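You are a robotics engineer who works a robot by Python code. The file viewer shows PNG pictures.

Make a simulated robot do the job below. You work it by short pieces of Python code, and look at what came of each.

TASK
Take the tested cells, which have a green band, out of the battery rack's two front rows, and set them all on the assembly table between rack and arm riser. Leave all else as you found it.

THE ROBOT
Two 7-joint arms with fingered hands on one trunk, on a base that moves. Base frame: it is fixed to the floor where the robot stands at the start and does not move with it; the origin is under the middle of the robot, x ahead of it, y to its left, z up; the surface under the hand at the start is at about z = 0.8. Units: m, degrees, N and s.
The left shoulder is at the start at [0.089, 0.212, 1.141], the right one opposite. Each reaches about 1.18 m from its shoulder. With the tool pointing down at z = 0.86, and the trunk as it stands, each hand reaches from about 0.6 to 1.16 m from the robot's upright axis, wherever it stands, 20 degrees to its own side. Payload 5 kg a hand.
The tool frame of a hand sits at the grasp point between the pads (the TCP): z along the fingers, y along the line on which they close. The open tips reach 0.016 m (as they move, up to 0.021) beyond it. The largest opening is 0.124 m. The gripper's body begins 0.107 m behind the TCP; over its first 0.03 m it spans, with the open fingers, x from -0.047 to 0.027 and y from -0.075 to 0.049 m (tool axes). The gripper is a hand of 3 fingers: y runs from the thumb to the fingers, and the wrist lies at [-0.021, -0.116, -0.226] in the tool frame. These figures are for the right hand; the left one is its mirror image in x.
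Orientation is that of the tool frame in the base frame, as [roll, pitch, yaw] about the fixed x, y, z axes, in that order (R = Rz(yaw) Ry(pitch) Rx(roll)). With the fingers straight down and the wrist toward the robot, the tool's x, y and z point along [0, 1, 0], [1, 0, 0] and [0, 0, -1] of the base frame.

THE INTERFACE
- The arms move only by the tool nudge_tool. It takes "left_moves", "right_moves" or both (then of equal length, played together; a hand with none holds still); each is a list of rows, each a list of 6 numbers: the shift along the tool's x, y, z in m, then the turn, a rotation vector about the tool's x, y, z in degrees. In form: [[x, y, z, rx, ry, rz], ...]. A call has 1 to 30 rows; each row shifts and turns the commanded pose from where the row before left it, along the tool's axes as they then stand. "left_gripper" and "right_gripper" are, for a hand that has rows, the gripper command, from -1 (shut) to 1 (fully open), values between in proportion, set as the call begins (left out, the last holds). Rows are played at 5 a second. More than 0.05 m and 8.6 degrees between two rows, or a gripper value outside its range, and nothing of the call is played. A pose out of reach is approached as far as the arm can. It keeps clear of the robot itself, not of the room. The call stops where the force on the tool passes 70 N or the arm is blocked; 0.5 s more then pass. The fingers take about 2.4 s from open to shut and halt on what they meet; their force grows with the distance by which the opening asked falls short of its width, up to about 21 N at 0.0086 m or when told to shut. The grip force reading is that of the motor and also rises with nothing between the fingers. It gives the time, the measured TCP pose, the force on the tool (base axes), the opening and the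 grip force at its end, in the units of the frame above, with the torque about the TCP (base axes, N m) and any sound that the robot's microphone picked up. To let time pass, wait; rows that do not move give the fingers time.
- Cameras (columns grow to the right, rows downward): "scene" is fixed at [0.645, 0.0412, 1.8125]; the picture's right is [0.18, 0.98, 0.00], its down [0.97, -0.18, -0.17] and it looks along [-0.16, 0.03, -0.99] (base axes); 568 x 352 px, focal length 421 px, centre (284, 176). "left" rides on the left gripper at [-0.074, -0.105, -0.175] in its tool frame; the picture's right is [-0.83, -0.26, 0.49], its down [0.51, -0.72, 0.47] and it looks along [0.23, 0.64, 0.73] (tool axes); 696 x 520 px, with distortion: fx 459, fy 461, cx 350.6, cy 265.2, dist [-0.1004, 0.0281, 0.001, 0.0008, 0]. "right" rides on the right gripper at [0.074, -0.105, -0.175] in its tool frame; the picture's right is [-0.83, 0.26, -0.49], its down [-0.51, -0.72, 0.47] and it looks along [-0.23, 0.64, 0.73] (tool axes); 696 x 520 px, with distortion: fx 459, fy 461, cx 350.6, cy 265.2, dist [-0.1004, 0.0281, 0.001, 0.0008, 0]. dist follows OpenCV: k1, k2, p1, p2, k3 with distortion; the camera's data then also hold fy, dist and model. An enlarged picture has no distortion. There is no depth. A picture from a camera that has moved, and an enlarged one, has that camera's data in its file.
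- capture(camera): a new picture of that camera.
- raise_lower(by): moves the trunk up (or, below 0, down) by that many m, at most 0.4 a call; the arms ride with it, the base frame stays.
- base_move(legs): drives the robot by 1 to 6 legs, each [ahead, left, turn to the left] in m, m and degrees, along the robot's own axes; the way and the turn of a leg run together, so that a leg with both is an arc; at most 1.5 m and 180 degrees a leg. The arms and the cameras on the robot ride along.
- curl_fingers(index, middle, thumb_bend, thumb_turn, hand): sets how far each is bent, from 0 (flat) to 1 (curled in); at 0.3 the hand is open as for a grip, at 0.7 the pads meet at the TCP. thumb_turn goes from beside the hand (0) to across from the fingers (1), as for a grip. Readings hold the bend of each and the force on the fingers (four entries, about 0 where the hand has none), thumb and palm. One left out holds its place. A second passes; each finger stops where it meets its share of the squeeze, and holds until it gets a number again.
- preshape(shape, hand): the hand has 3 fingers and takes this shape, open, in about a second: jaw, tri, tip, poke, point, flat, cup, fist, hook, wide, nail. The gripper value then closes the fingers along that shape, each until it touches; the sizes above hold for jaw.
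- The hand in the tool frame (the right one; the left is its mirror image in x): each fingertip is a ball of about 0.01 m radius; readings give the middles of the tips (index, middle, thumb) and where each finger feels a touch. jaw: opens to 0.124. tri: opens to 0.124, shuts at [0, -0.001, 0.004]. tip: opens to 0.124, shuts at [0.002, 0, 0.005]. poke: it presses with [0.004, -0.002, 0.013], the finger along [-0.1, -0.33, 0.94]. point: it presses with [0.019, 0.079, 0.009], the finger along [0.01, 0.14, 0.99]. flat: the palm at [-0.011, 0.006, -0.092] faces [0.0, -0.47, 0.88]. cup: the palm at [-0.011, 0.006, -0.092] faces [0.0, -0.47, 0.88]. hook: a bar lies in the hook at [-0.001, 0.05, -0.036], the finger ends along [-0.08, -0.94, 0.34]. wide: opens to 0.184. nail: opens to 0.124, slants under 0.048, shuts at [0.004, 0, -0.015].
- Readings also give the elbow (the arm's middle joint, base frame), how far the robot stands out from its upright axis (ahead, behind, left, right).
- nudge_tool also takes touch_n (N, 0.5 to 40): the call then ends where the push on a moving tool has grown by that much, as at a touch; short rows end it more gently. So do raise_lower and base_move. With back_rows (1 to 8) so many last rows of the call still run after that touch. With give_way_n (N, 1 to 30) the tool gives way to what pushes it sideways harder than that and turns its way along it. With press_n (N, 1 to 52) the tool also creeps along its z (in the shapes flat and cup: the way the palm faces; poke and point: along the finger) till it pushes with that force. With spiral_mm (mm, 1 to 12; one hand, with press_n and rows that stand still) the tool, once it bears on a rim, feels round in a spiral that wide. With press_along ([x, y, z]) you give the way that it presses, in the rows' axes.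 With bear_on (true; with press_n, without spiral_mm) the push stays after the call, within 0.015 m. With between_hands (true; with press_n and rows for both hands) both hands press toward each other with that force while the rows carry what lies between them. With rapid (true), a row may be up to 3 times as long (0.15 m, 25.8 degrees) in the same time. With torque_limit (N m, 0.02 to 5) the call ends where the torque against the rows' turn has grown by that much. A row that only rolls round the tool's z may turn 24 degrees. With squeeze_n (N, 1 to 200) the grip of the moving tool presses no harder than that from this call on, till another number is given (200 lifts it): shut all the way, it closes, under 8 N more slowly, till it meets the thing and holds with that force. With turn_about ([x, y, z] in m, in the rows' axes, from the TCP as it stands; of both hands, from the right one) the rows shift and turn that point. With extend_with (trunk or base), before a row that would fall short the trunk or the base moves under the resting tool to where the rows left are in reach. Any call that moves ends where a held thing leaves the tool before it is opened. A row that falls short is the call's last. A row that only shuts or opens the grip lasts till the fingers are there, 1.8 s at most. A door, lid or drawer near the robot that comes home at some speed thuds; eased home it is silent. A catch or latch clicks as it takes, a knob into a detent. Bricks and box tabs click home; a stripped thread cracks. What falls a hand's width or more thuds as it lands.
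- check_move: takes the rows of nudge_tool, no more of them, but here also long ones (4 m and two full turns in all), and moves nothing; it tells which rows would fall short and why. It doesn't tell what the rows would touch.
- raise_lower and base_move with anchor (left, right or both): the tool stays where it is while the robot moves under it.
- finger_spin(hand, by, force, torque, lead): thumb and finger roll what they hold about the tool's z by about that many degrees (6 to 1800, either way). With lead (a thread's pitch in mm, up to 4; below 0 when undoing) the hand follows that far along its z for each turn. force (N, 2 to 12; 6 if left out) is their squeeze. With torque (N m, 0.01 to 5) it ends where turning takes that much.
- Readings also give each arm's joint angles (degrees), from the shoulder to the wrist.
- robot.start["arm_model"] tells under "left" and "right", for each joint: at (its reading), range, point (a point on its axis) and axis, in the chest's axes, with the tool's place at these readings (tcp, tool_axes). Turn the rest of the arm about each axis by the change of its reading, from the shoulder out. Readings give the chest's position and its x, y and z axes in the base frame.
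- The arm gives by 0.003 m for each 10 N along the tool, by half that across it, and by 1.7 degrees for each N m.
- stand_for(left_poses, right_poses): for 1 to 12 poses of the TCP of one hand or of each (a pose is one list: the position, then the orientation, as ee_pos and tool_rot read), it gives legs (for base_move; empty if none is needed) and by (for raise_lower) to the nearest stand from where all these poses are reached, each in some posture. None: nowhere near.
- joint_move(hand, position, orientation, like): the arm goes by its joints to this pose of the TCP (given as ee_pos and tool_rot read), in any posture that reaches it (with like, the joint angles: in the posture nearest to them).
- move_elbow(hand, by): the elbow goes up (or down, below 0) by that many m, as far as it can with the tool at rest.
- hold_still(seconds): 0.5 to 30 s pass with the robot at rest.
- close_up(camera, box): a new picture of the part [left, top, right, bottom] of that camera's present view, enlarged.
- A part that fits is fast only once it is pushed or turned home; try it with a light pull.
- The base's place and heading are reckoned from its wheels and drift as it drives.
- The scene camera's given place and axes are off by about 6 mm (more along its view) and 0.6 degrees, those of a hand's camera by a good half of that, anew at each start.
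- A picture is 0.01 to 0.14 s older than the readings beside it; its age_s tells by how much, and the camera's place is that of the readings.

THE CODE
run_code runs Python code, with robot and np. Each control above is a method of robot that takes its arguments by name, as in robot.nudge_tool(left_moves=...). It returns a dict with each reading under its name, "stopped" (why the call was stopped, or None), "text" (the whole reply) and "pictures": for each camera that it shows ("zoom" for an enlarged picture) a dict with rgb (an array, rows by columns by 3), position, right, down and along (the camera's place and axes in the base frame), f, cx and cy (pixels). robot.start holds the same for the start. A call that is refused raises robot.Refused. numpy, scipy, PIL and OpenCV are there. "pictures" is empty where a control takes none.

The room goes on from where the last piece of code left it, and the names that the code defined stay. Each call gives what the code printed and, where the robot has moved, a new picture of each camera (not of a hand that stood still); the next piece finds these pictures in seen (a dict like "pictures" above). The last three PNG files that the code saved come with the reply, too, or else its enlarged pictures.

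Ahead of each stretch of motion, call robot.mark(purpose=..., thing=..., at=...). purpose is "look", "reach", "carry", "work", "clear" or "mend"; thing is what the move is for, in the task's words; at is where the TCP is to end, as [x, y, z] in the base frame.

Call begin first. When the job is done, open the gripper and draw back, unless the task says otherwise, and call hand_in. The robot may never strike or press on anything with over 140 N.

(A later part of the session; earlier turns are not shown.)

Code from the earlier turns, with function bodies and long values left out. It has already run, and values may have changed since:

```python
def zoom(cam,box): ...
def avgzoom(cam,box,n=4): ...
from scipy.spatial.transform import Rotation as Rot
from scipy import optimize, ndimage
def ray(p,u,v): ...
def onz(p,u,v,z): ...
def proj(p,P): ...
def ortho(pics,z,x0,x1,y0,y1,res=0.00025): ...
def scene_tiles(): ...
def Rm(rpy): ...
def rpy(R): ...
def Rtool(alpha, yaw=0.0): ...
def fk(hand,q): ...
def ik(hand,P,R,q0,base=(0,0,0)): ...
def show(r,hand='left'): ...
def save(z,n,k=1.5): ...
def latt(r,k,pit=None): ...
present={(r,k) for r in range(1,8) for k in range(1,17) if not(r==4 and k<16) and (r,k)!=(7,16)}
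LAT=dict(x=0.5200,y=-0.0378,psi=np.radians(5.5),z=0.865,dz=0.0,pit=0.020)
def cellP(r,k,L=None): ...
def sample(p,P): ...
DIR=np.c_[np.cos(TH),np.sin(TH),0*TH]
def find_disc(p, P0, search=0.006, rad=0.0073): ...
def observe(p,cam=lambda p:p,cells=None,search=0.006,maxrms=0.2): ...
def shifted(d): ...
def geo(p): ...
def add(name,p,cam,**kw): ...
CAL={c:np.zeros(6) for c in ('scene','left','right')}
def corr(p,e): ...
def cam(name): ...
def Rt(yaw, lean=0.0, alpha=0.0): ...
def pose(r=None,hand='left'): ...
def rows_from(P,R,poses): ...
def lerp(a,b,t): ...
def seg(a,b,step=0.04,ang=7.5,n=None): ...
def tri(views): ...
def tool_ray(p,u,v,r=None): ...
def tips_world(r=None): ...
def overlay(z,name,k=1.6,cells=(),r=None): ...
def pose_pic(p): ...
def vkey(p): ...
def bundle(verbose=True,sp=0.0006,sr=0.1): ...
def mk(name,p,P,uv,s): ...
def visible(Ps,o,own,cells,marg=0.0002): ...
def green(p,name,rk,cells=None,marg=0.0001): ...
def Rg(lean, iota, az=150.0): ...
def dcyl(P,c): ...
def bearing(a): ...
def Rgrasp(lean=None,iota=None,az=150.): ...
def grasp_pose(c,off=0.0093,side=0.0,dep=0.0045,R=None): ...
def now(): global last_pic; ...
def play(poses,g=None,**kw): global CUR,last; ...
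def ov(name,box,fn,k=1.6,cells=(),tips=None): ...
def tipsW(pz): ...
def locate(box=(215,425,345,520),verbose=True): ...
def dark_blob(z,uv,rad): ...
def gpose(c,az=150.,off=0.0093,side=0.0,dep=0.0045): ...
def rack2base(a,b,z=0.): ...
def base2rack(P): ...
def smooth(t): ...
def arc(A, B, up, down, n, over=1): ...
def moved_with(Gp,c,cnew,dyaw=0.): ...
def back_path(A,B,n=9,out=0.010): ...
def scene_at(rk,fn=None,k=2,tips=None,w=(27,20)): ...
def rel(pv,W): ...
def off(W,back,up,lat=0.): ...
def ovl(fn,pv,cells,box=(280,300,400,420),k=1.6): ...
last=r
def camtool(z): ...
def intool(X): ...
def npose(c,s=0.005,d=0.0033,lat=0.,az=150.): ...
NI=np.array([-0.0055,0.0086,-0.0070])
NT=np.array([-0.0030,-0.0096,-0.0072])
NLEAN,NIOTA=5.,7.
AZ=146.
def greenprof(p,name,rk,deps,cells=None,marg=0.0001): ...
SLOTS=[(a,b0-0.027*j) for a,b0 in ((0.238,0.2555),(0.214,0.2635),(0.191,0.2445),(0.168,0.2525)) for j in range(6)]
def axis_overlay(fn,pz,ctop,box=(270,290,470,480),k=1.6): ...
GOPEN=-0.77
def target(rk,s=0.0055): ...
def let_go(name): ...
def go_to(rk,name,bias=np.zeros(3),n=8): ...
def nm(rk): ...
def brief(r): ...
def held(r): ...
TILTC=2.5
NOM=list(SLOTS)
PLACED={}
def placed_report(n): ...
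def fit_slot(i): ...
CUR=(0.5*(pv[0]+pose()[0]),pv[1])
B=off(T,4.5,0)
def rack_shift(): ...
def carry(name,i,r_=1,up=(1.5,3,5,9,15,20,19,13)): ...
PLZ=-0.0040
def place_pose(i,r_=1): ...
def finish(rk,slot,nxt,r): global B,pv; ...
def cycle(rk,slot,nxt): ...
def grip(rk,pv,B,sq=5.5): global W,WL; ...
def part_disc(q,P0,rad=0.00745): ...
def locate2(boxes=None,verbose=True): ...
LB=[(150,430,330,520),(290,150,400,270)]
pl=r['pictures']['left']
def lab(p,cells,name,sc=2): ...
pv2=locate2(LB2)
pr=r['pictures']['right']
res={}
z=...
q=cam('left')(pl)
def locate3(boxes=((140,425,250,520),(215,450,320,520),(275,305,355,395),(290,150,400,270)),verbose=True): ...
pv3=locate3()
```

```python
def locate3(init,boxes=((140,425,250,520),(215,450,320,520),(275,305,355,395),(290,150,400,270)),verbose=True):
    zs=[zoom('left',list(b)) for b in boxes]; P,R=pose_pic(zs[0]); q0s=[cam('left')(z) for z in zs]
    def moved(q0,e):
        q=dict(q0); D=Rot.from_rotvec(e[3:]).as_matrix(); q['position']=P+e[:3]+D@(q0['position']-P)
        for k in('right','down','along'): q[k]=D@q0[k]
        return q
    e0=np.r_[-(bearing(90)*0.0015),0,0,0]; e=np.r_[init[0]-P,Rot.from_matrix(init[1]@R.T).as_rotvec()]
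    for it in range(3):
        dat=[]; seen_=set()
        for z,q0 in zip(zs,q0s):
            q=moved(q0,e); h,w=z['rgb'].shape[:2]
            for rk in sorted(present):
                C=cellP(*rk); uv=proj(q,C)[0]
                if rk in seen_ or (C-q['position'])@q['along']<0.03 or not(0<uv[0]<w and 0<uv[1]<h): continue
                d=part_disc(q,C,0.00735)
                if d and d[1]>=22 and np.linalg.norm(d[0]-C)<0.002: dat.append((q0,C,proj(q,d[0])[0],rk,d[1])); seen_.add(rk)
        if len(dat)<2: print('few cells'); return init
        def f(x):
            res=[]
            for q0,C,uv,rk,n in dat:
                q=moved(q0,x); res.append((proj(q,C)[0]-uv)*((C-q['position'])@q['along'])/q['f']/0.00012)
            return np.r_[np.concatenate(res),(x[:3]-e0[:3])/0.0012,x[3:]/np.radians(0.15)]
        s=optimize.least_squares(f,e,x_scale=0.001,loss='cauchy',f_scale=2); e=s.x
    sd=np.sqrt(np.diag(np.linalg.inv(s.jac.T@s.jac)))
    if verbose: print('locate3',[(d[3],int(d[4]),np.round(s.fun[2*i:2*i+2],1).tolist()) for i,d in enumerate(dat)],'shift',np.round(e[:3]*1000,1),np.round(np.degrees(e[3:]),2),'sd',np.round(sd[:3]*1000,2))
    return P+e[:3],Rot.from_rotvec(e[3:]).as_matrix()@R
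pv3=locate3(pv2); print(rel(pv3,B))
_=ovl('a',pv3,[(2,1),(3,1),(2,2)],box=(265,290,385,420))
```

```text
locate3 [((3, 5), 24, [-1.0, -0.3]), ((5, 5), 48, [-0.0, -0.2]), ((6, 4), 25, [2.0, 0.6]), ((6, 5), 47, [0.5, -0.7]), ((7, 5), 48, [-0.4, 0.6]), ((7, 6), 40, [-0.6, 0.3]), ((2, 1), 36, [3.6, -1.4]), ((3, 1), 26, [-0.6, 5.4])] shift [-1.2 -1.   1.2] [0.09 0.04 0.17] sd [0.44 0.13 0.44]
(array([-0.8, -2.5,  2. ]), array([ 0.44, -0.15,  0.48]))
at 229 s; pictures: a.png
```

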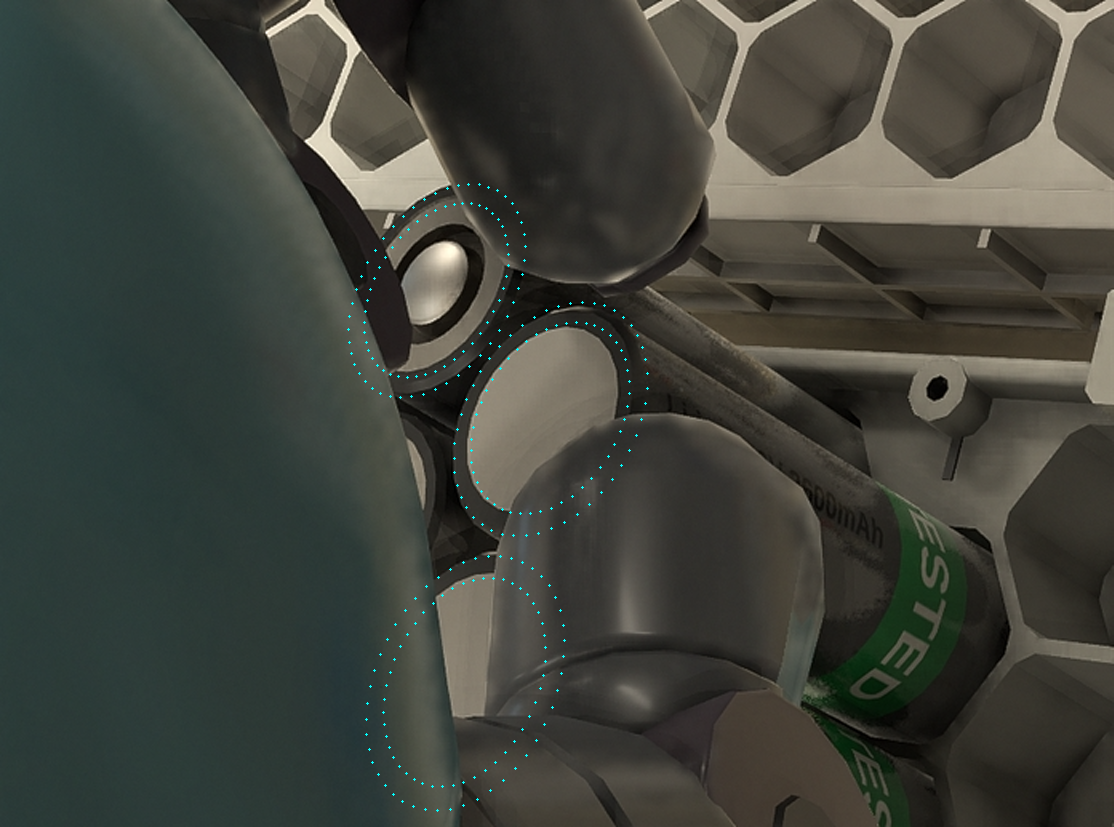

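```python
def free_disc(q,P0,rad=0.00735):
    c=P0.copy()
    for it in range(4):
        rr=np.arange(rad-0.0010,rad+0.0010,0.00005); v,ok=sample(q,c+DIR[:,None]*rr[None,:,None]); hi=v[:,:6].mean(1); lo=v[:,-6:].mean(1)
        good=ok.all(1)&(hi>1.5*lo)&(hi-lo>20)
        if good.sum()<18: return None
        re=rr[0]+np.clip((v-lo[:,None])/np.maximum(hi-lo,1)[:,None],0,1).mean(1)*(rr[-1]-rr[0])
        f=optimize.least_squares(lambda x:(DIR[good,:2]@x[:2]+rad+x[2]-re[good])*1000,[0,0,0],loss='cauchy',f_scale=0.05); c[:2]+=f.x[:2]; rad+=f.x[2]
    return np.round((c-P0)*1000,2),round(rad*1000,3),good.sum(),np.round(np.median(np.abs(f.fun)),3)
for bx,cs in [((140,425,250,520),[(6,5),(7,5),(5,5)]),((295,330,355,385),[(2,1)])]:
    z,q=ovl('x',pv3,[],box=bx)
    for c in cs: print(c,free_disc(q,cellP(*c)))
z=zoom('right',[0,100,80,160]); q=cam('right')(z)
for c in [(2,1),(2,2),(2,3),(3,3)]: print('right',c,free_disc(q,cellP(*c)+[0.0015,0.0008,0]))
print(CAL)
```

```text
(6, 5) (array([-0.2 , -0.07,  0.  ]), np.float64(7.147), np.int64(48), np.float64(0.01))
(7, 5) (array([ 0.04, -0.  ,  0.  ]), np.float64(7.384), np.int64(48), np.float64(0.048))
(5, 5) (array([ 0.08, -0.1 ,  0.  ]), np.float64(7.388), np.int64(48), np.float64(0.041))
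(2, 1) (array([0.75, 0.19, 0.  ]), np.float64(7.118), np.int64(36), np.float64(0.027))
right (2, 1) (array([0.17, 0.62, 0.  ]), np.float64(7.137), np.int64(43), np.float64(0.026))
right (2, 2) (array([-0.14, -0.34,  0.  ]), np.float64(7.185), np.int64(34), np.float64(0.018))
right (2, 3) None
right (3, 3) (array([-0.14, -0.19,  0.  ]), np.float64(7.374), np.int64(27), np.float64(0.016))
{'scene': array([-0.00136757,  0.00858442,  0.00295058,  0.00165774, -0.00587685,  0.00280911]), 'left': array([ 0.00050938, -0.0007458 , -0.00267831, -0.00416829,  0.00036413,  0.00283781]), 'right': array([ 0.00175493, -0.00225472,  0.00114383,  0.00404563,  0.00360987, -0.00011361])}
at 229 s; pictures: x.png
```

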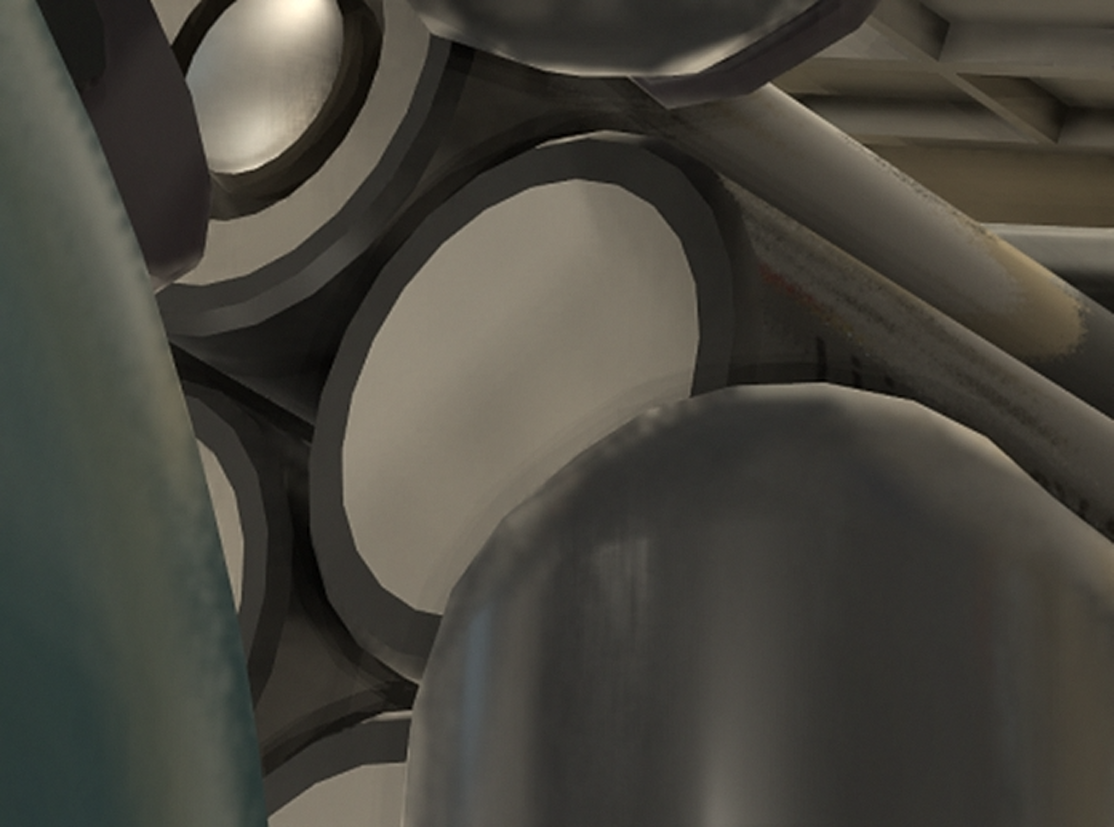

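```python
_cellP0=cellP
RSH=bearing(90)*0.0015+bearing(0)*0.0003
OFFS={(2,1):np.array([0.0003,0.0008,0])}
def cellP(r,k,L=None):
    return _cellP0(r,k,L)+RSH+OFFS.get((r,k),0)
def drad(rk): return 0.00715 if rk[0]%2==0 else 0.00739
def locate3(init,boxes=((140,425,250,520),(215,450,320,520),(275,305,355,395),(290,150,400,270)),verbose=True):
    zs=[zoom('left',list(b)) for b in boxes]; P,R=pose_pic(zs[0]); q0s=[cam('left')(z) for z in zs]
    def moved(q0,e):
        q=dict(q0); D=Rot.from_rotvec(e[3:]).as_matrix(); q['position']=P+e[:3]+D@(q0['position']-P)
        for k in('right','down','along'): q[k]=D@q0[k]
        return q
    e=np.r_[init[0]-P,Rot.from_matrix(init[1]@R.T).as_rotvec()]
    for it in range(3):
        dat=[]; seen_=set()
        for z,q0 in zip(zs,q0s):
            q=moved(q0,e); h,w=z['rgb'].shape[:2]
            for rk in sorted(present):
                C=cellP(*rk); uv=proj(q,C)[0]
                if rk in seen_ or (C-q['position'])@q['along']<0.03 or not(0<uv[0]<w and 0<uv[1]<h): continue
                d=part_disc(q,C,drad(rk))
                if d and d[1]>=22 and np.linalg.norm(d[0]-C)<0.002: dat.append((q0,C,proj(q,d[0])[0],rk,d[1])); seen_.add(rk)
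        if len(dat)<2: print('few cells'); return init
        def f(x):
            res=[]
            for q0,C,uv,rk,n in dat:
                q=moved(q0,x); res.append((proj(q,C)[0]-uv)*((C-q['position'])@q['along'])/q['f']/0.00012)
            return np.r_[np.concatenate(res),x[:3]/0.0012,x[3:]/np.radians(0.15)]
        s=optimize.least_squares(f,e,x_scale=0.001,loss='cauchy',f_scale=2); e=s.x
    sd=np.sqrt(np.diag(np.linalg.inv(s.jac.T@s.jac)))
    if verbose: print('locate3',[(d[3],int(d[4]),np.round(s.fun[2*i:2*i+2],1).tolist()) for i,d in enumerate(dat)],'shift',np.round(e[:3]*1000,1),np.round(np.degrees(e[3:]),2),'sd',np.round(sd[:3]*1000,2))
    return P+e[:3],Rot.from_rotvec(e[3:]).as_matrix()@R
pv4=locate3((pv3[0]+RSH,pv3[1])); print(rel(pv4,B), rel(pv4,target((2,1))))
_=ovl('a',pv4,[(2,1),(3,1),(2,2)],box=(265,290,385,420))
```

```text
locate3 [((3, 5), 24, [-0.1, -1.0]), ((5, 5), 48, [0.3, -0.3]), ((6, 4), 28, [-1.0, 0.7]), ((6, 5), 48, [-0.5, -0.2]), ((7, 5), 48, [0.1, 0.1]), ((7, 6), 40, [0.2, 0.2]), ((2, 1), 37, [0.9, 0.2]), ((3, 1), 26, [-0.1, 0.3])] shift [ 0.9 -0.2  0.4] [ 0.19 -0.09  0.02] sd [0.31 0.08 0.28]
(array([ 1.4, -2. ,  1.2]), array([0.45, 0.02, 0.33])) (array([-5.3, -2. ,  1.2]), array([0.45, 0.02, 0.33]))
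at 229 s; pictures: a.png
```

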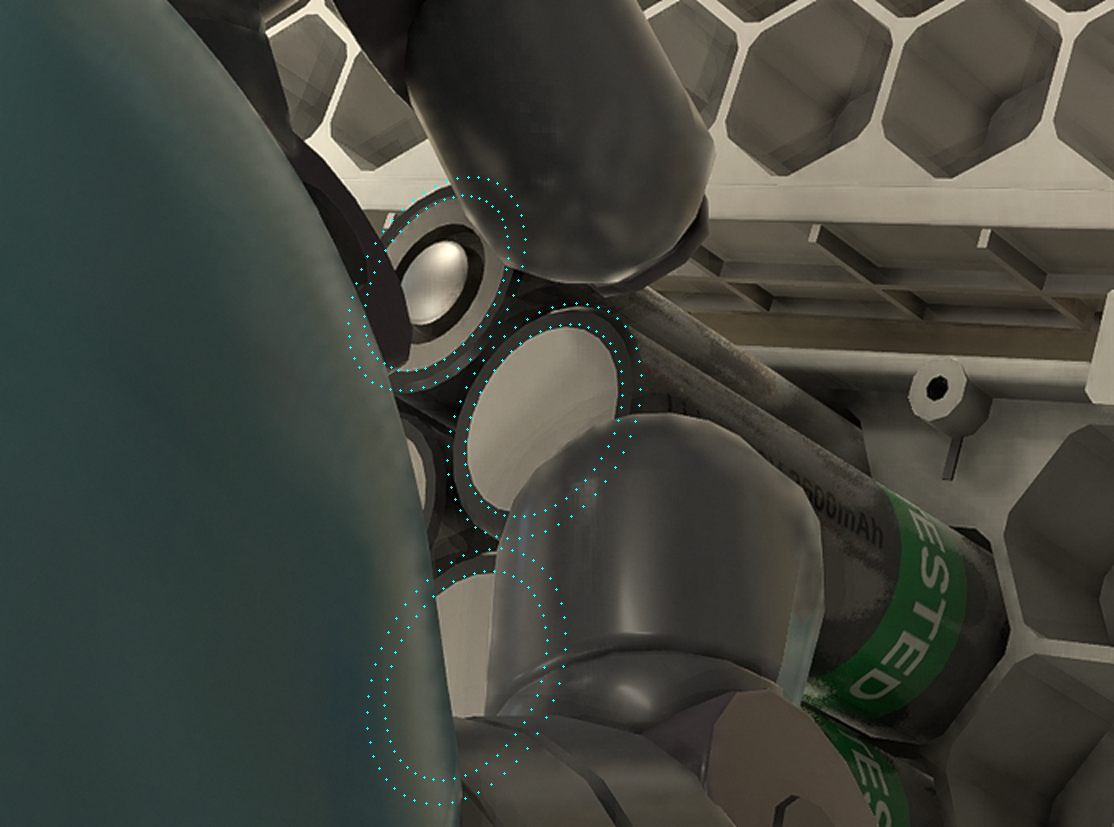

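```python
SAZ={i:146. for i in range(18)}; SAZ.update({i:156. for i in range(18,22)})
def clear_of(p,az,Q):
    ca,sa=np.cos(np.radians(az)),np.sin(np.radians(az)); D=Q-p; u=-D[:,0]*ca+D[:,1]*sa; w=D[:,0]*sa+D[:,1]*ca
    m=(w<0.037)&(w>-0.055)
    return np.linalg.norm(D,axis=1).min(), (u[m].min() if m.any() else 1)
Q=np.array(list(PLACED.values())+[NOM[16],NOM[17]])
for a in (0.160,0.162):
    print(a,[(round(b,3),np.round(np.array(clear_of(np.array([a,b]),156,Q))*1000).astype(int).tolist()) for b in np.arange(0.26,0.10,-0.005)])
```

```text
0.16 [(np.float64(0.26), [32, 21]), (np.float64(0.255), [30, 23]), (np.float64(0.25), [29, 25]), (np.float64(0.245), [29, 27]), (np.float64(0.24), [29, 18]), (np.float64(0.235), [31, 20]), (np.float64(0.23), [32, 22]), (np.float64(0.225), [30, 24]), (np.float64(0.22), [30, 26]), (np.float64(0.215), [29, 17]), (np.float64(0.21), [30, 19]), (np.float64(0.205), [32, 21]), (np.float64(0.2), [31, 23]), (np.float64(0.195), [30, 25]), (np.float64(0.19), [29, 17]), (np.float64(0.185), [30, 19]), (np.float64(0.18), [31, 21]), (np.float64(0.175), [33, 23]), (np.float64(0.17), [31, 25]), (np.float64(0.165), [31, 27]), (np.float64(0.16), [31, 19]), (np.float64(0.155), [32, 21]), (np.float64(0.15), [34, 23]), (np.float64(0.145), [32, 25]), (np.float64(0.14), [31, 27]), (np.float64(0.135), [31, 18]), (np.float64(0.13), [32, 20]), (np.float64(0.125), [33, 22]), (np.float64(0.12), [33, 24]), (np.float64(0.115), [31, 26]), (np.float64(0.11), [31, 28]), (np.float64(0.105), [31, 30])]
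0.162 [(np.float64(0.26), [30, 19]), (np.float64(0.255), [28, 21]), (np.float64(0.25), [27, 23]), (np.float64(0.245), [27, 14]), (np.float64(0.24), [27, 16]), (np.float64(0.235), [29, 18]), (np.float64(0.23), [30, 20]), (np.float64(0.225), [29, 22]), (np.float64(0.22), [28, 24]), (np.float64(0.215), [28, 15]), (np.float64(0.21), [28, 17]), (np.float64(0.205), [30, 19]), (np.float64(0.2), [29, 21]), (np.float64(0.195), [28, 23]), (np.float64(0.19), [27, 15]), (np.float64(0.185), [28, 17]), (np.float64(0.18), [29, 20]), (np.float64(0.175), [31, 22]), (np.float64(0.17), [29, 24]), (np.float64(0.165), [29, 26]), (np.float64(0.16), [29, 17]), (np.float64(0.155), [30, 19]), (np.float64(0.15), [32, 21]), (np.float64(0.145), [30, 23]), (np.float64(0.14), [29, 25]), (np.float64(0.135), [29, 16]), (np.float64(0.13), [30, 18]), (np.float64(0.125), [31, 20]), (np.float64(0.12), [31, 22]), (np.float64(0.115), [30, 24]), (np.float64(0.11), [29, 26]), (np.float64(0.105), [29, 28])]
at 229 s; pictures: none, as the robot has not moved
```

```python
for i,b in zip(range(18,22),(0.252,0.207,0.166,0.122)): NOM[i]=(0.162,b); SLOTS[i]=NOM[i]
def fit_slot(i):
    az=SAZ[i]; Q=np.array(list(PLACED.values())); ca,sa=np.cos(np.radians(az)),np.sin(np.radians(az)); best=None
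    for da in np.arange(-0.004,0.0031,0.0005):
        for db in np.arange(-0.008,0.0061,0.0005):
            p=np.array(NOM[i])+[da,db]; D=Q-p; u=-D[:,0]*ca+D[:,1]*sa; w=D[:,0]*sa+D[:,1]*ca
            bad=np.clip(0.027-np.linalg.norm(D,axis=1),0,1).sum()+np.clip(0.016-u[(w<0.037)&(w>-0.055)],0,1).sum()
            cst=bad*10+np.hypot(da,db)
            if best is None or cst<best[0]: best=(cst,p,bad)
    SLOTS[i]=tuple(best[1]); print('slot',i,np.round(best[1]*1000,1),'shift',np.round((best[1]-NOM[i])*1000,1),'short',round(best[2]*1000,1))
def place_pose(i,r_=1):
    az=SAZ[i]; top=rack2base(*SLOTS[i],LAT['z']+(LAT['dz'] if r_==2 else 0)+PLZ)
    T=npose(top,s=0.0055,d=0.0026,lat=-0.0003,az=az); piv=top-[0,0,0.0037]
    D=Rot.from_rotvec(bearing(az-90)*np.radians(TILTC)).as_matrix()
    if (D@np.array([0,0,-1.]))@bearing(az)>0: D=D.T
    return piv+D@(T[0]-piv),D@T[1]
_loc2=locate2; _pd=part_disc
def locate2(boxes=None,verbose=True):
    global part_disc
    part_disc=lambda q,P0,rad=0.00715:_pd(q,P0,rad)
    try: p=_loc2(LB,verbose=False)
    finally: part_disc=_pd
    return locate3(p,verbose=False) if not verbose else locate3(p)
pv=locate2(); print(rel(pv,B))
fit_slot(16)
robot.mark(purpose='reach',thing=nm((2,1)),at=list(map(float,target((2,1))[0])))
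r=grip((2,1),pv,B)
_=ovl('a',locate2(),[(2,1)],box=(255,260,395,420))
save(zoom('right',[0,90,130,210]),'b',1.5)
```

```text
locate3 [((3, 5), 24, [-0.1, -1.0]), ((5, 5), 48, [0.3, -0.3]), ((6, 4), 28, [-1.0, 0.7]), ((6, 5), 48, [-0.5, -0.2]), ((7, 5), 48, [0.1, 0.1]), ((7, 6), 40, [0.2, 0.2]), ((2, 1), 37, [0.9, 0.2]), ((3, 1), 26, [-0.1, 0.3])] shift [ 0.9 -0.2  0.4] [ 0.19 -0.09  0.02] sd [0.31 0.08 0.28]
(array([ 1.4, -2. ,  1.2]), array([0.45, 0.02, 0.33]))
slot 16 [189.5 136. ] shift [-1.5 -0.5] short 0.0
  t 229.5 stop None w 0.0136 gf 0.1 F [-1.8, -1.3, 1.1] ff 0.2 2.2 touch [None, None, [5.9, -16.7, -10.5]] []
  at the cell: in,lat,z [ 0.5  0.6 -0.6]
  t 230.7 stop None w 0.0106 gf 5.7 F [-1.9, -1.5, -0.2] ff 6.0 8.9 touch [[0.0, 9.0, -4.8], None, [3.3, -12.1, -7.3]] []
locate3 [((5, 5), 47, [0.8, -0.7]), ((6, 4), 25, [-0.4, 0.1]), ((6, 5), 48, [-0.3, -0.4]), ((7, 5), 48, [0.3, -0.0]), ((7, 6), 37, [-0.3, 0.6]), ((2, 1), 30, [-0.0, 0.5])] shift [ 0.7  0.3 -0.7] [ 0.04 -0.04 -0.03] sd [0.4  0.1  0.35]
at 231 s; pictures: scene, left, a.png, b.png
```

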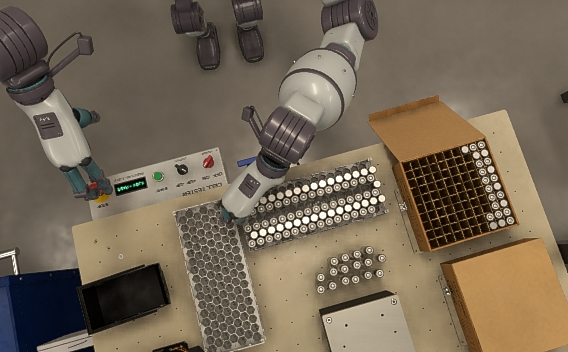

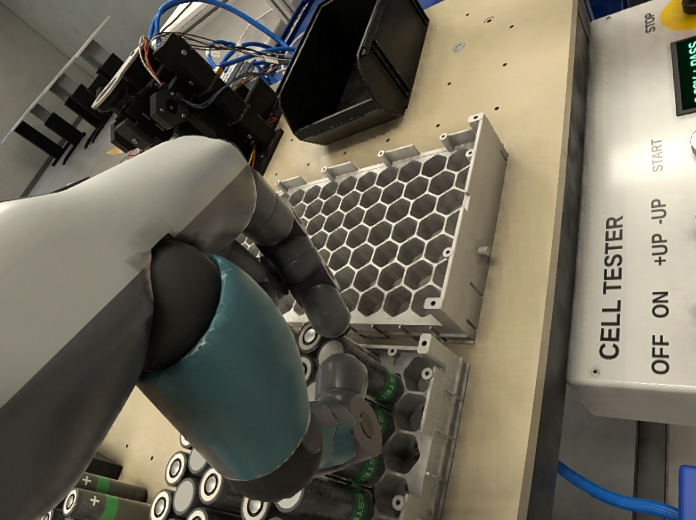

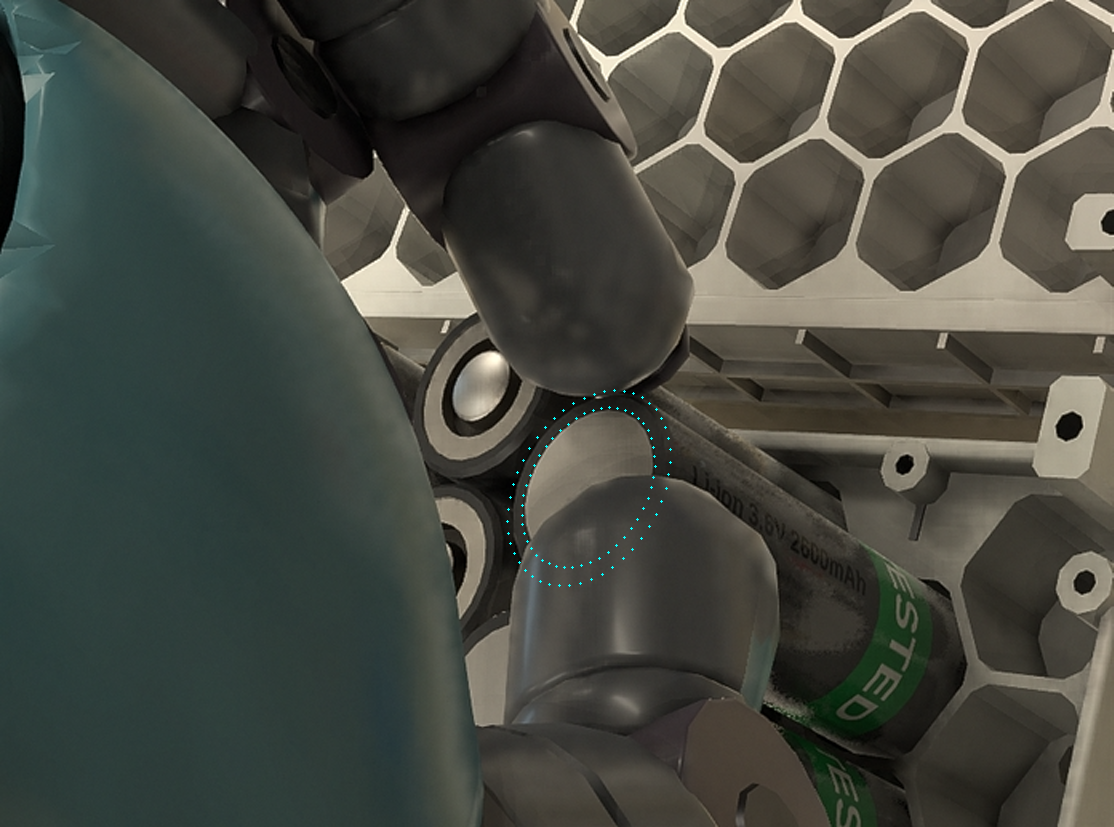

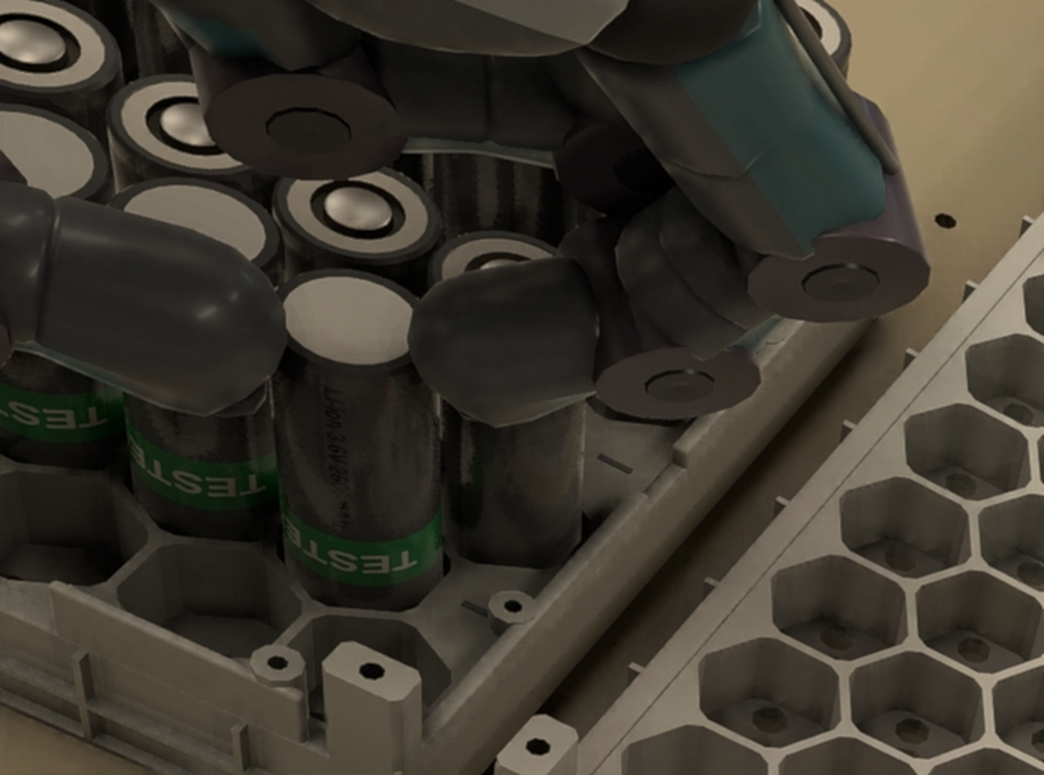

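```python
rk=(2,1); present.discard(rk); r=carry(nm(rk),16,2)
axis_overlay('a',now(),rack2base(*SLOTS[16],0.8660))
```

```text
t 235.4 stop None w 0.0099 gf 3.2 F [-0.5, 0.2, 0.8] ff 3.3 3.6 touch [[0.7, 7.6, -6.2], None, [2.2, -9.9, -5.2]] []
  mean force [-0.07, 0.27, 1.11]
at 235 s; pictures: scene, left, a.png
```

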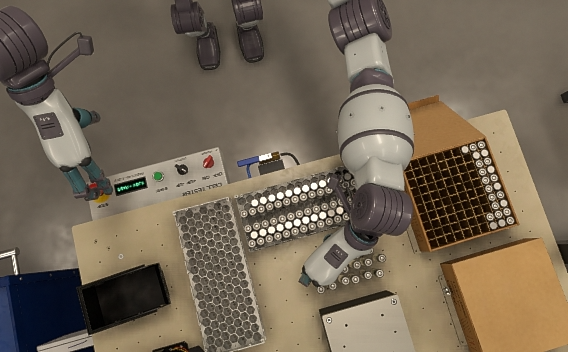

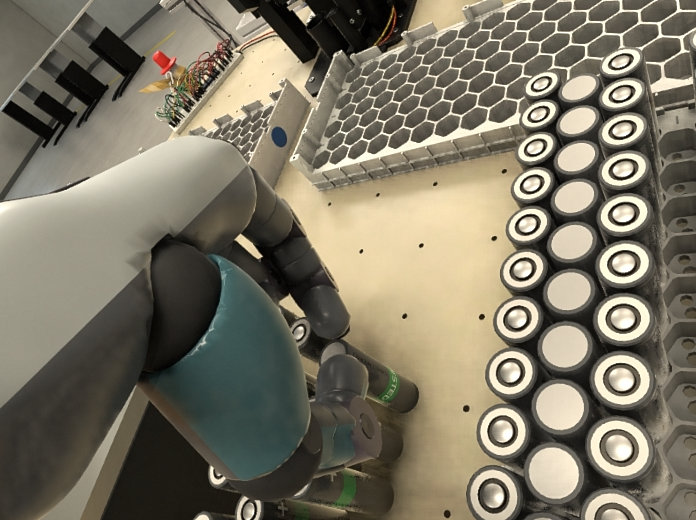

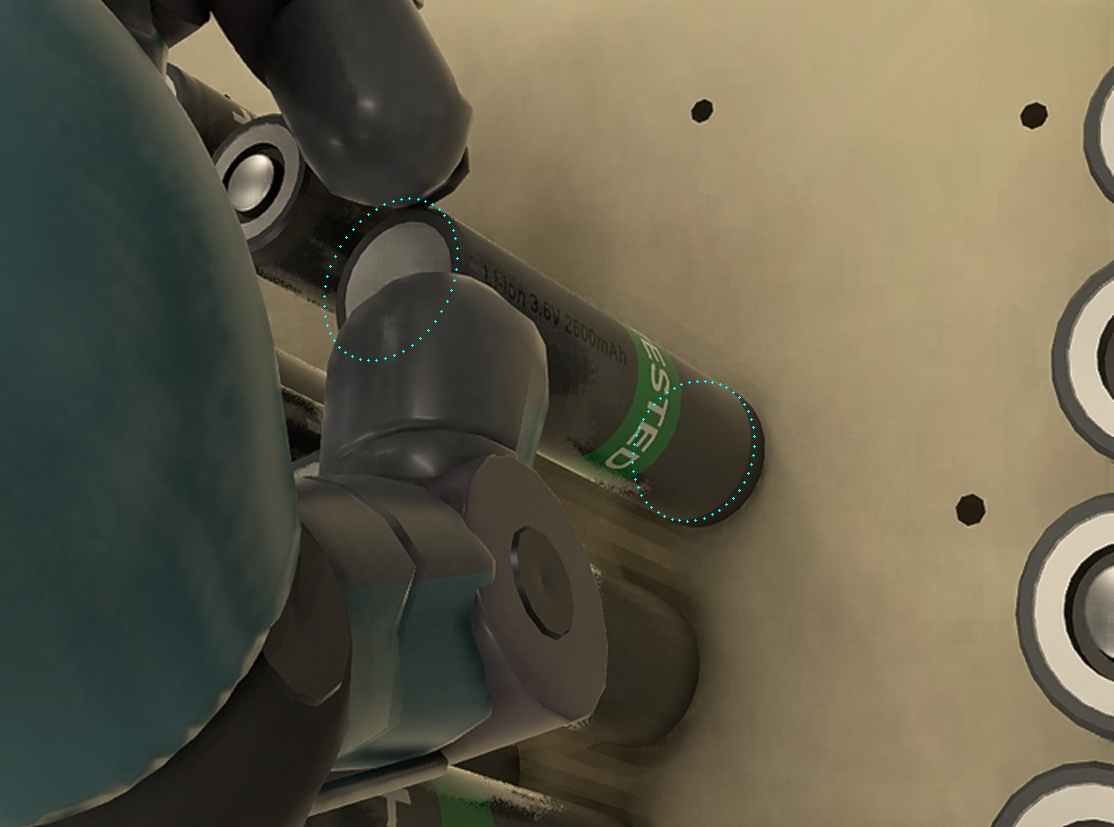

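```python
brief(let_go(nm(rk)))
z=zoom('left',[270,290,470,480]); save(z,'a',1.5)
q=cam('left')(z); d=find_disc(q,rack2base(*SLOTS[16],0.8660),0.006,0.00715); print(d and (np.round(base2rack(d[0])*1000,1),d[1:]))
```

```text
t 237.0 stop None w 0.0153 gf 0.1 F [-0.2, 0.9, -0.5] ff 0.0 0.0 touch [] []
None
at 237 s; pictures: scene, left, a.png
```

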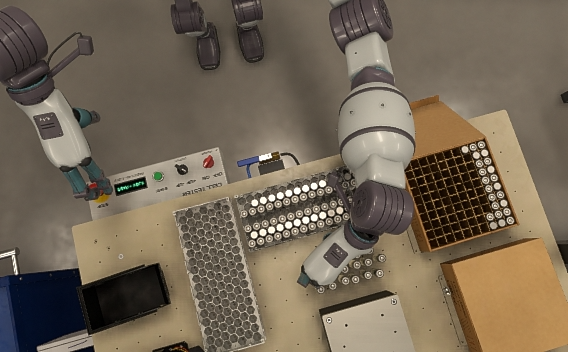

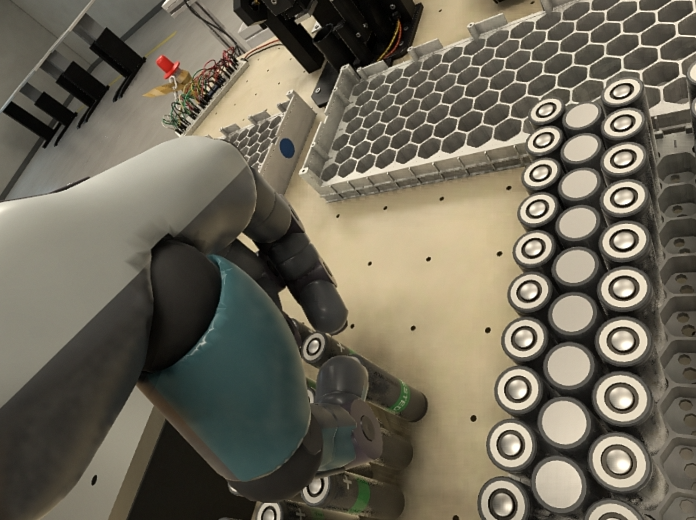

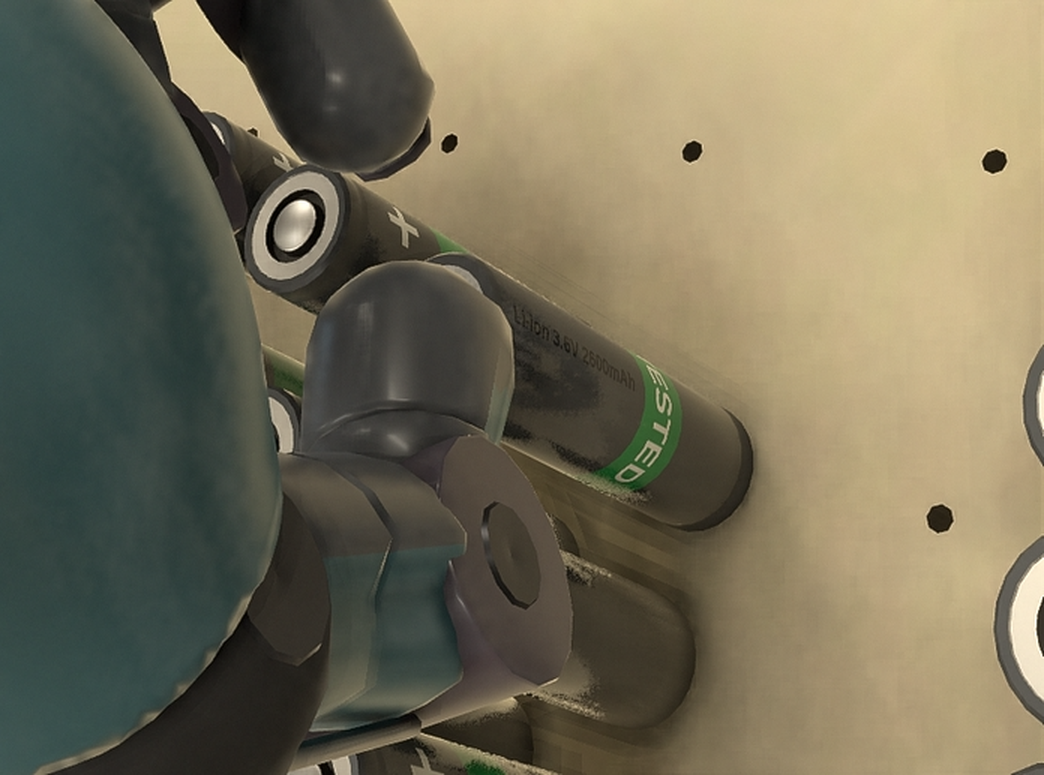

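```python
nxt=(2,2); r,B=go_to(nxt,nm(nxt)); brief(r)
pv=locate2(); print('minus wanted: in,lat,z',rel(pv,B)[0])
_=ovl('b',pv,[nxt],box=(255,240,415,420))
save(placed_report(17),'c',1.5)
```

```text
t 239.2 stop None w 0.0153 gf 0.2 F [-1.1, -0.4, 0.3] ff 0.0 0.1 touch [] []
locate3 [((5, 6), 48, [-0.1, -0.4]), ((6, 5), 28, [-0.2, -0.4]), ((6, 6), 48, [-0.9, 0.3]), ((7, 6), 48, [0.5, -0.1]), ((7, 7), 36, [0.2, 0.3]), ((2, 2), 33, [0.2, -0.1]), ((3, 2), 31, [0.3, 0.5])] shift [-1.4  0.7 -0.9] [ 0.11 -0.02 -0.06] sd [0.35 0.1  0.31]
minus wanted: in,lat,z [ 2.1 -0.3  1.1]
placed 17 of 17 last off (a,b) mm: (-2.1, 1.0)
at 239 s; pictures: scene, left, b.png, c.png
```

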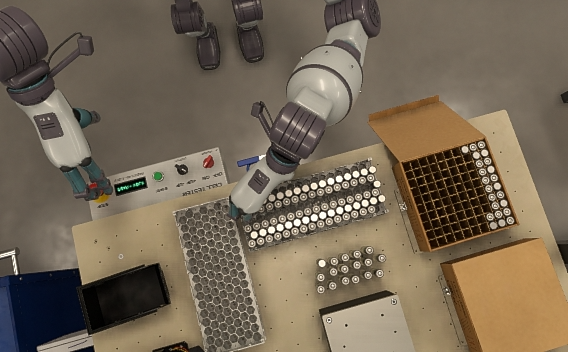

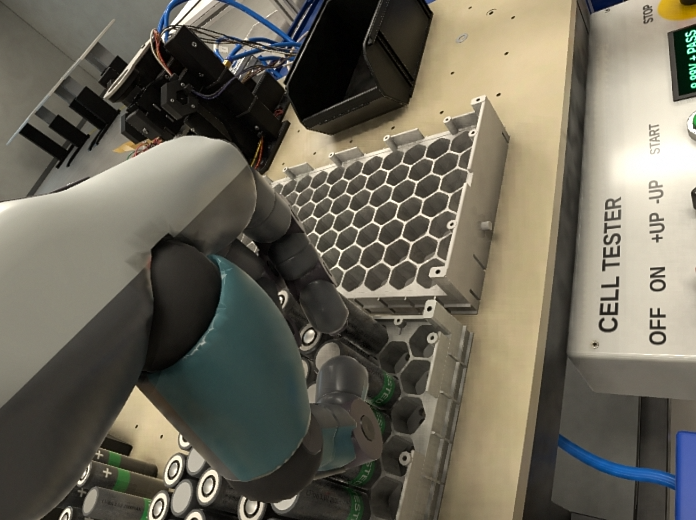

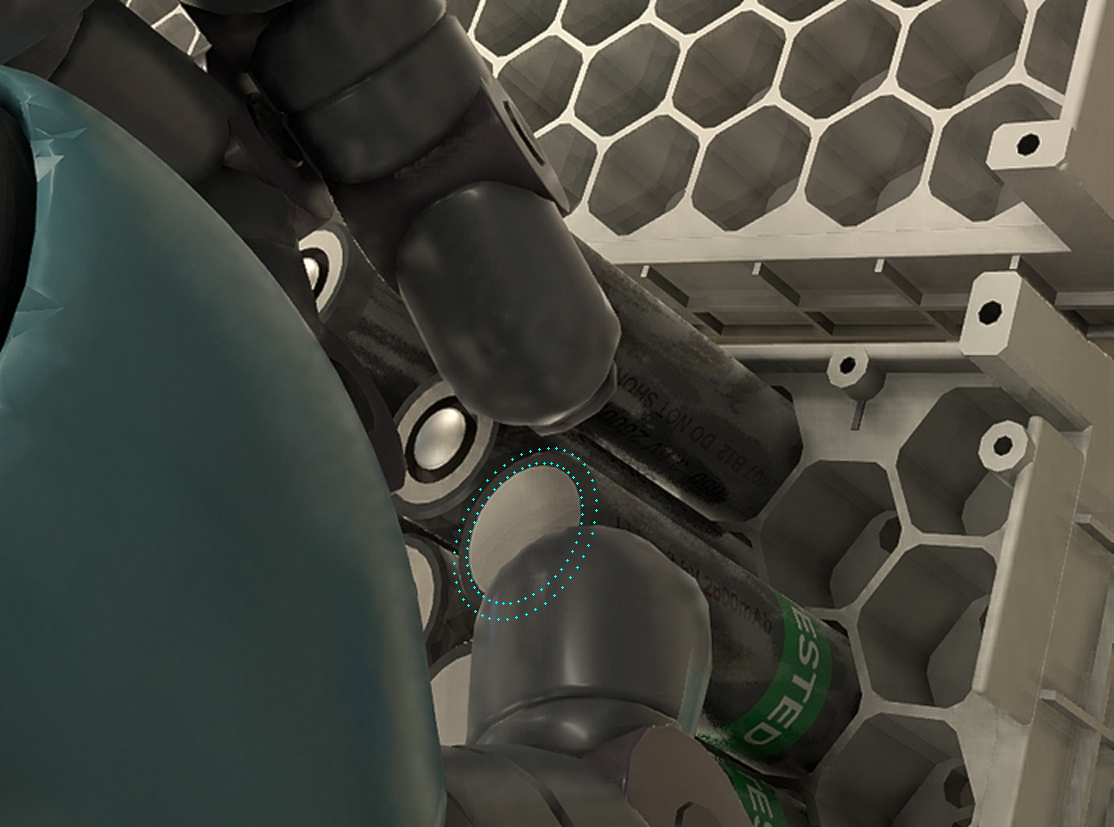

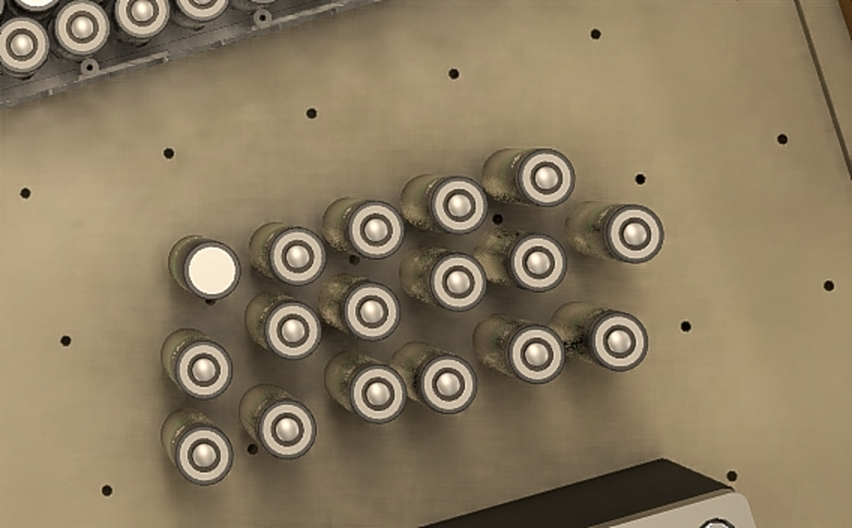

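```python
NOM[17]=(0.187,0.110)
print(cycle((2,2),17,(2,3)))
```

```text
slot 17 [186.5 109.5] shift [-0.5 -0.5] short 0.0
  t 239.9 stop None w 0.0153 gf 0.1 F [0.3, -0.7, 0.8] ff 0.1 0.8 touch [None, None, [6.1, -16.8, -10.7]] []
  at the cell: in,lat,z [-1.2 -0.3  0.5]
  trimmed by [0.8 0.6 0. ]
  t 241.9 stop None w 0.0119 gf 5.7 F [-2.2, -0.1, 1.6] ff 5.2 5.7 touch [[-0.3, 9.0, -5.7], None, [1.7, -11.5, -5.8]] []
  t 243.2 stop stopped in row 4 (left hand): the held thing left the tool; the commanded pose is now the measured one w 0.0076 gf 4.3 F [0.1, 0.0, 0.0] ff 0.1 0.0 touch [] []
  mean force None
CHECK PLACE
False
at 243 s; pictures: scene, left, a.png
```

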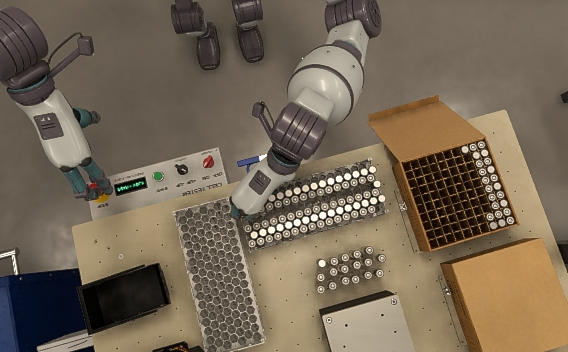

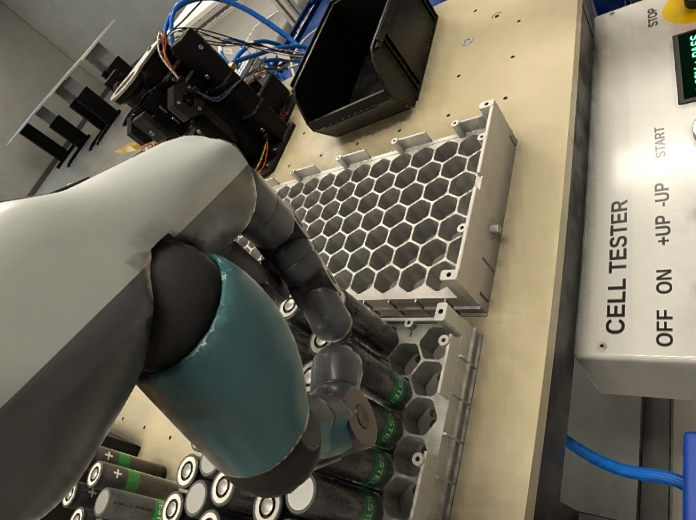

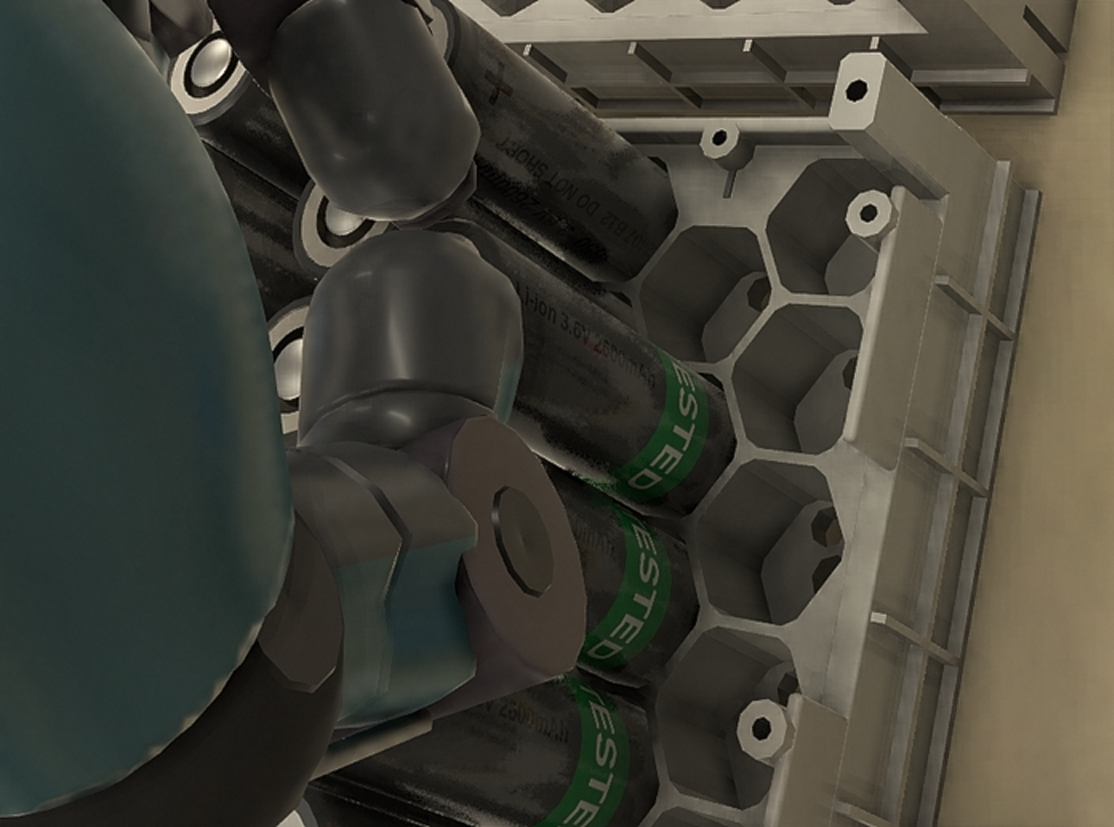

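```python
rk=(2,2); present.add(rk)
def target(rk,s=0.0055): return npose(cellP(*rk),s=s,d=0.0032 if rk[0]==2 else 0.0026,lat=-0.0003,az=AZ)
pv=locate2(); T=target(rk); print(rel(pv,T), rel(pose(),T))
CUR=(0.5*(pv[0]+pose()[0]),pv[1])
B=off(T,4.5,0)
robot.mark(purpose='mend',thing=nm(rk),at=list(map(float,B[0])))
h=(CUR[0][2]-T[0][2])*1000; print('height',h)
r=play([off(T,2.5,h),off(T,5,h),off(T,6,h*0.7),off(T,6,2),B],g=GOPEN); brief(r)
pv=locate2(); print('minus wanted',rel(pv,B)[0])
_=ovl('b',pv,[rk],box=(255,240,415,420))
save(zoom('right',[0,90,130,210]),'c',1.5)
```

```text
locate3 [((5, 6), 41, [0.5, -1.3]), ((6, 6), 48, [-0.8, 0.5]), ((7, 6), 48, [0.1, -0.2]), ((7, 7), 35, [-0.2, 0.4]), ((2, 5), 33, [-0.0, 1.2]), ((3, 6), 27, [0.0, -1.1]), ((5, 1), 24, [0.3, 0.4])] shift [-0.4  1.2 -1. ] [ 0.16 -0.02 -0.04] sd [0.25 0.1  0.25]
(array([ 0.5, -0.1,  8. ]), array([-0.02,  0.09,  0.25])) (array([0.5, 2.2, 6.6]), array([-0.17,  0.05,  0.23]))
height 7.331829141254631
  t 244.8 stop None w 0.0129 gf 0.1 F [-0.3, -0.9, -0.6] ff 0.0 0.0 touch [] []
locate3 [((5, 6), 48, [-0.2, -0.2]), ((6, 5), 32, [-0.2, -0.5]), ((6, 6), 48, [-0.9, 0.3]), ((7, 6), 48, [0.5, -0.2]), ((7, 7), 35, [0.2, 0.3]), ((2, 2), 35, [0.9, -0.6]), ((3, 2), 31, [-0.2, 1.1])] shift [-1.4  0.3  0.1] [ 0.15 -0.05 -0.03] sd [0.38 0.1  0.34]
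minus wanted [-0.2 -0.4 -0.1]
at 245 s; pictures: scene, left, b.png, c.png
```

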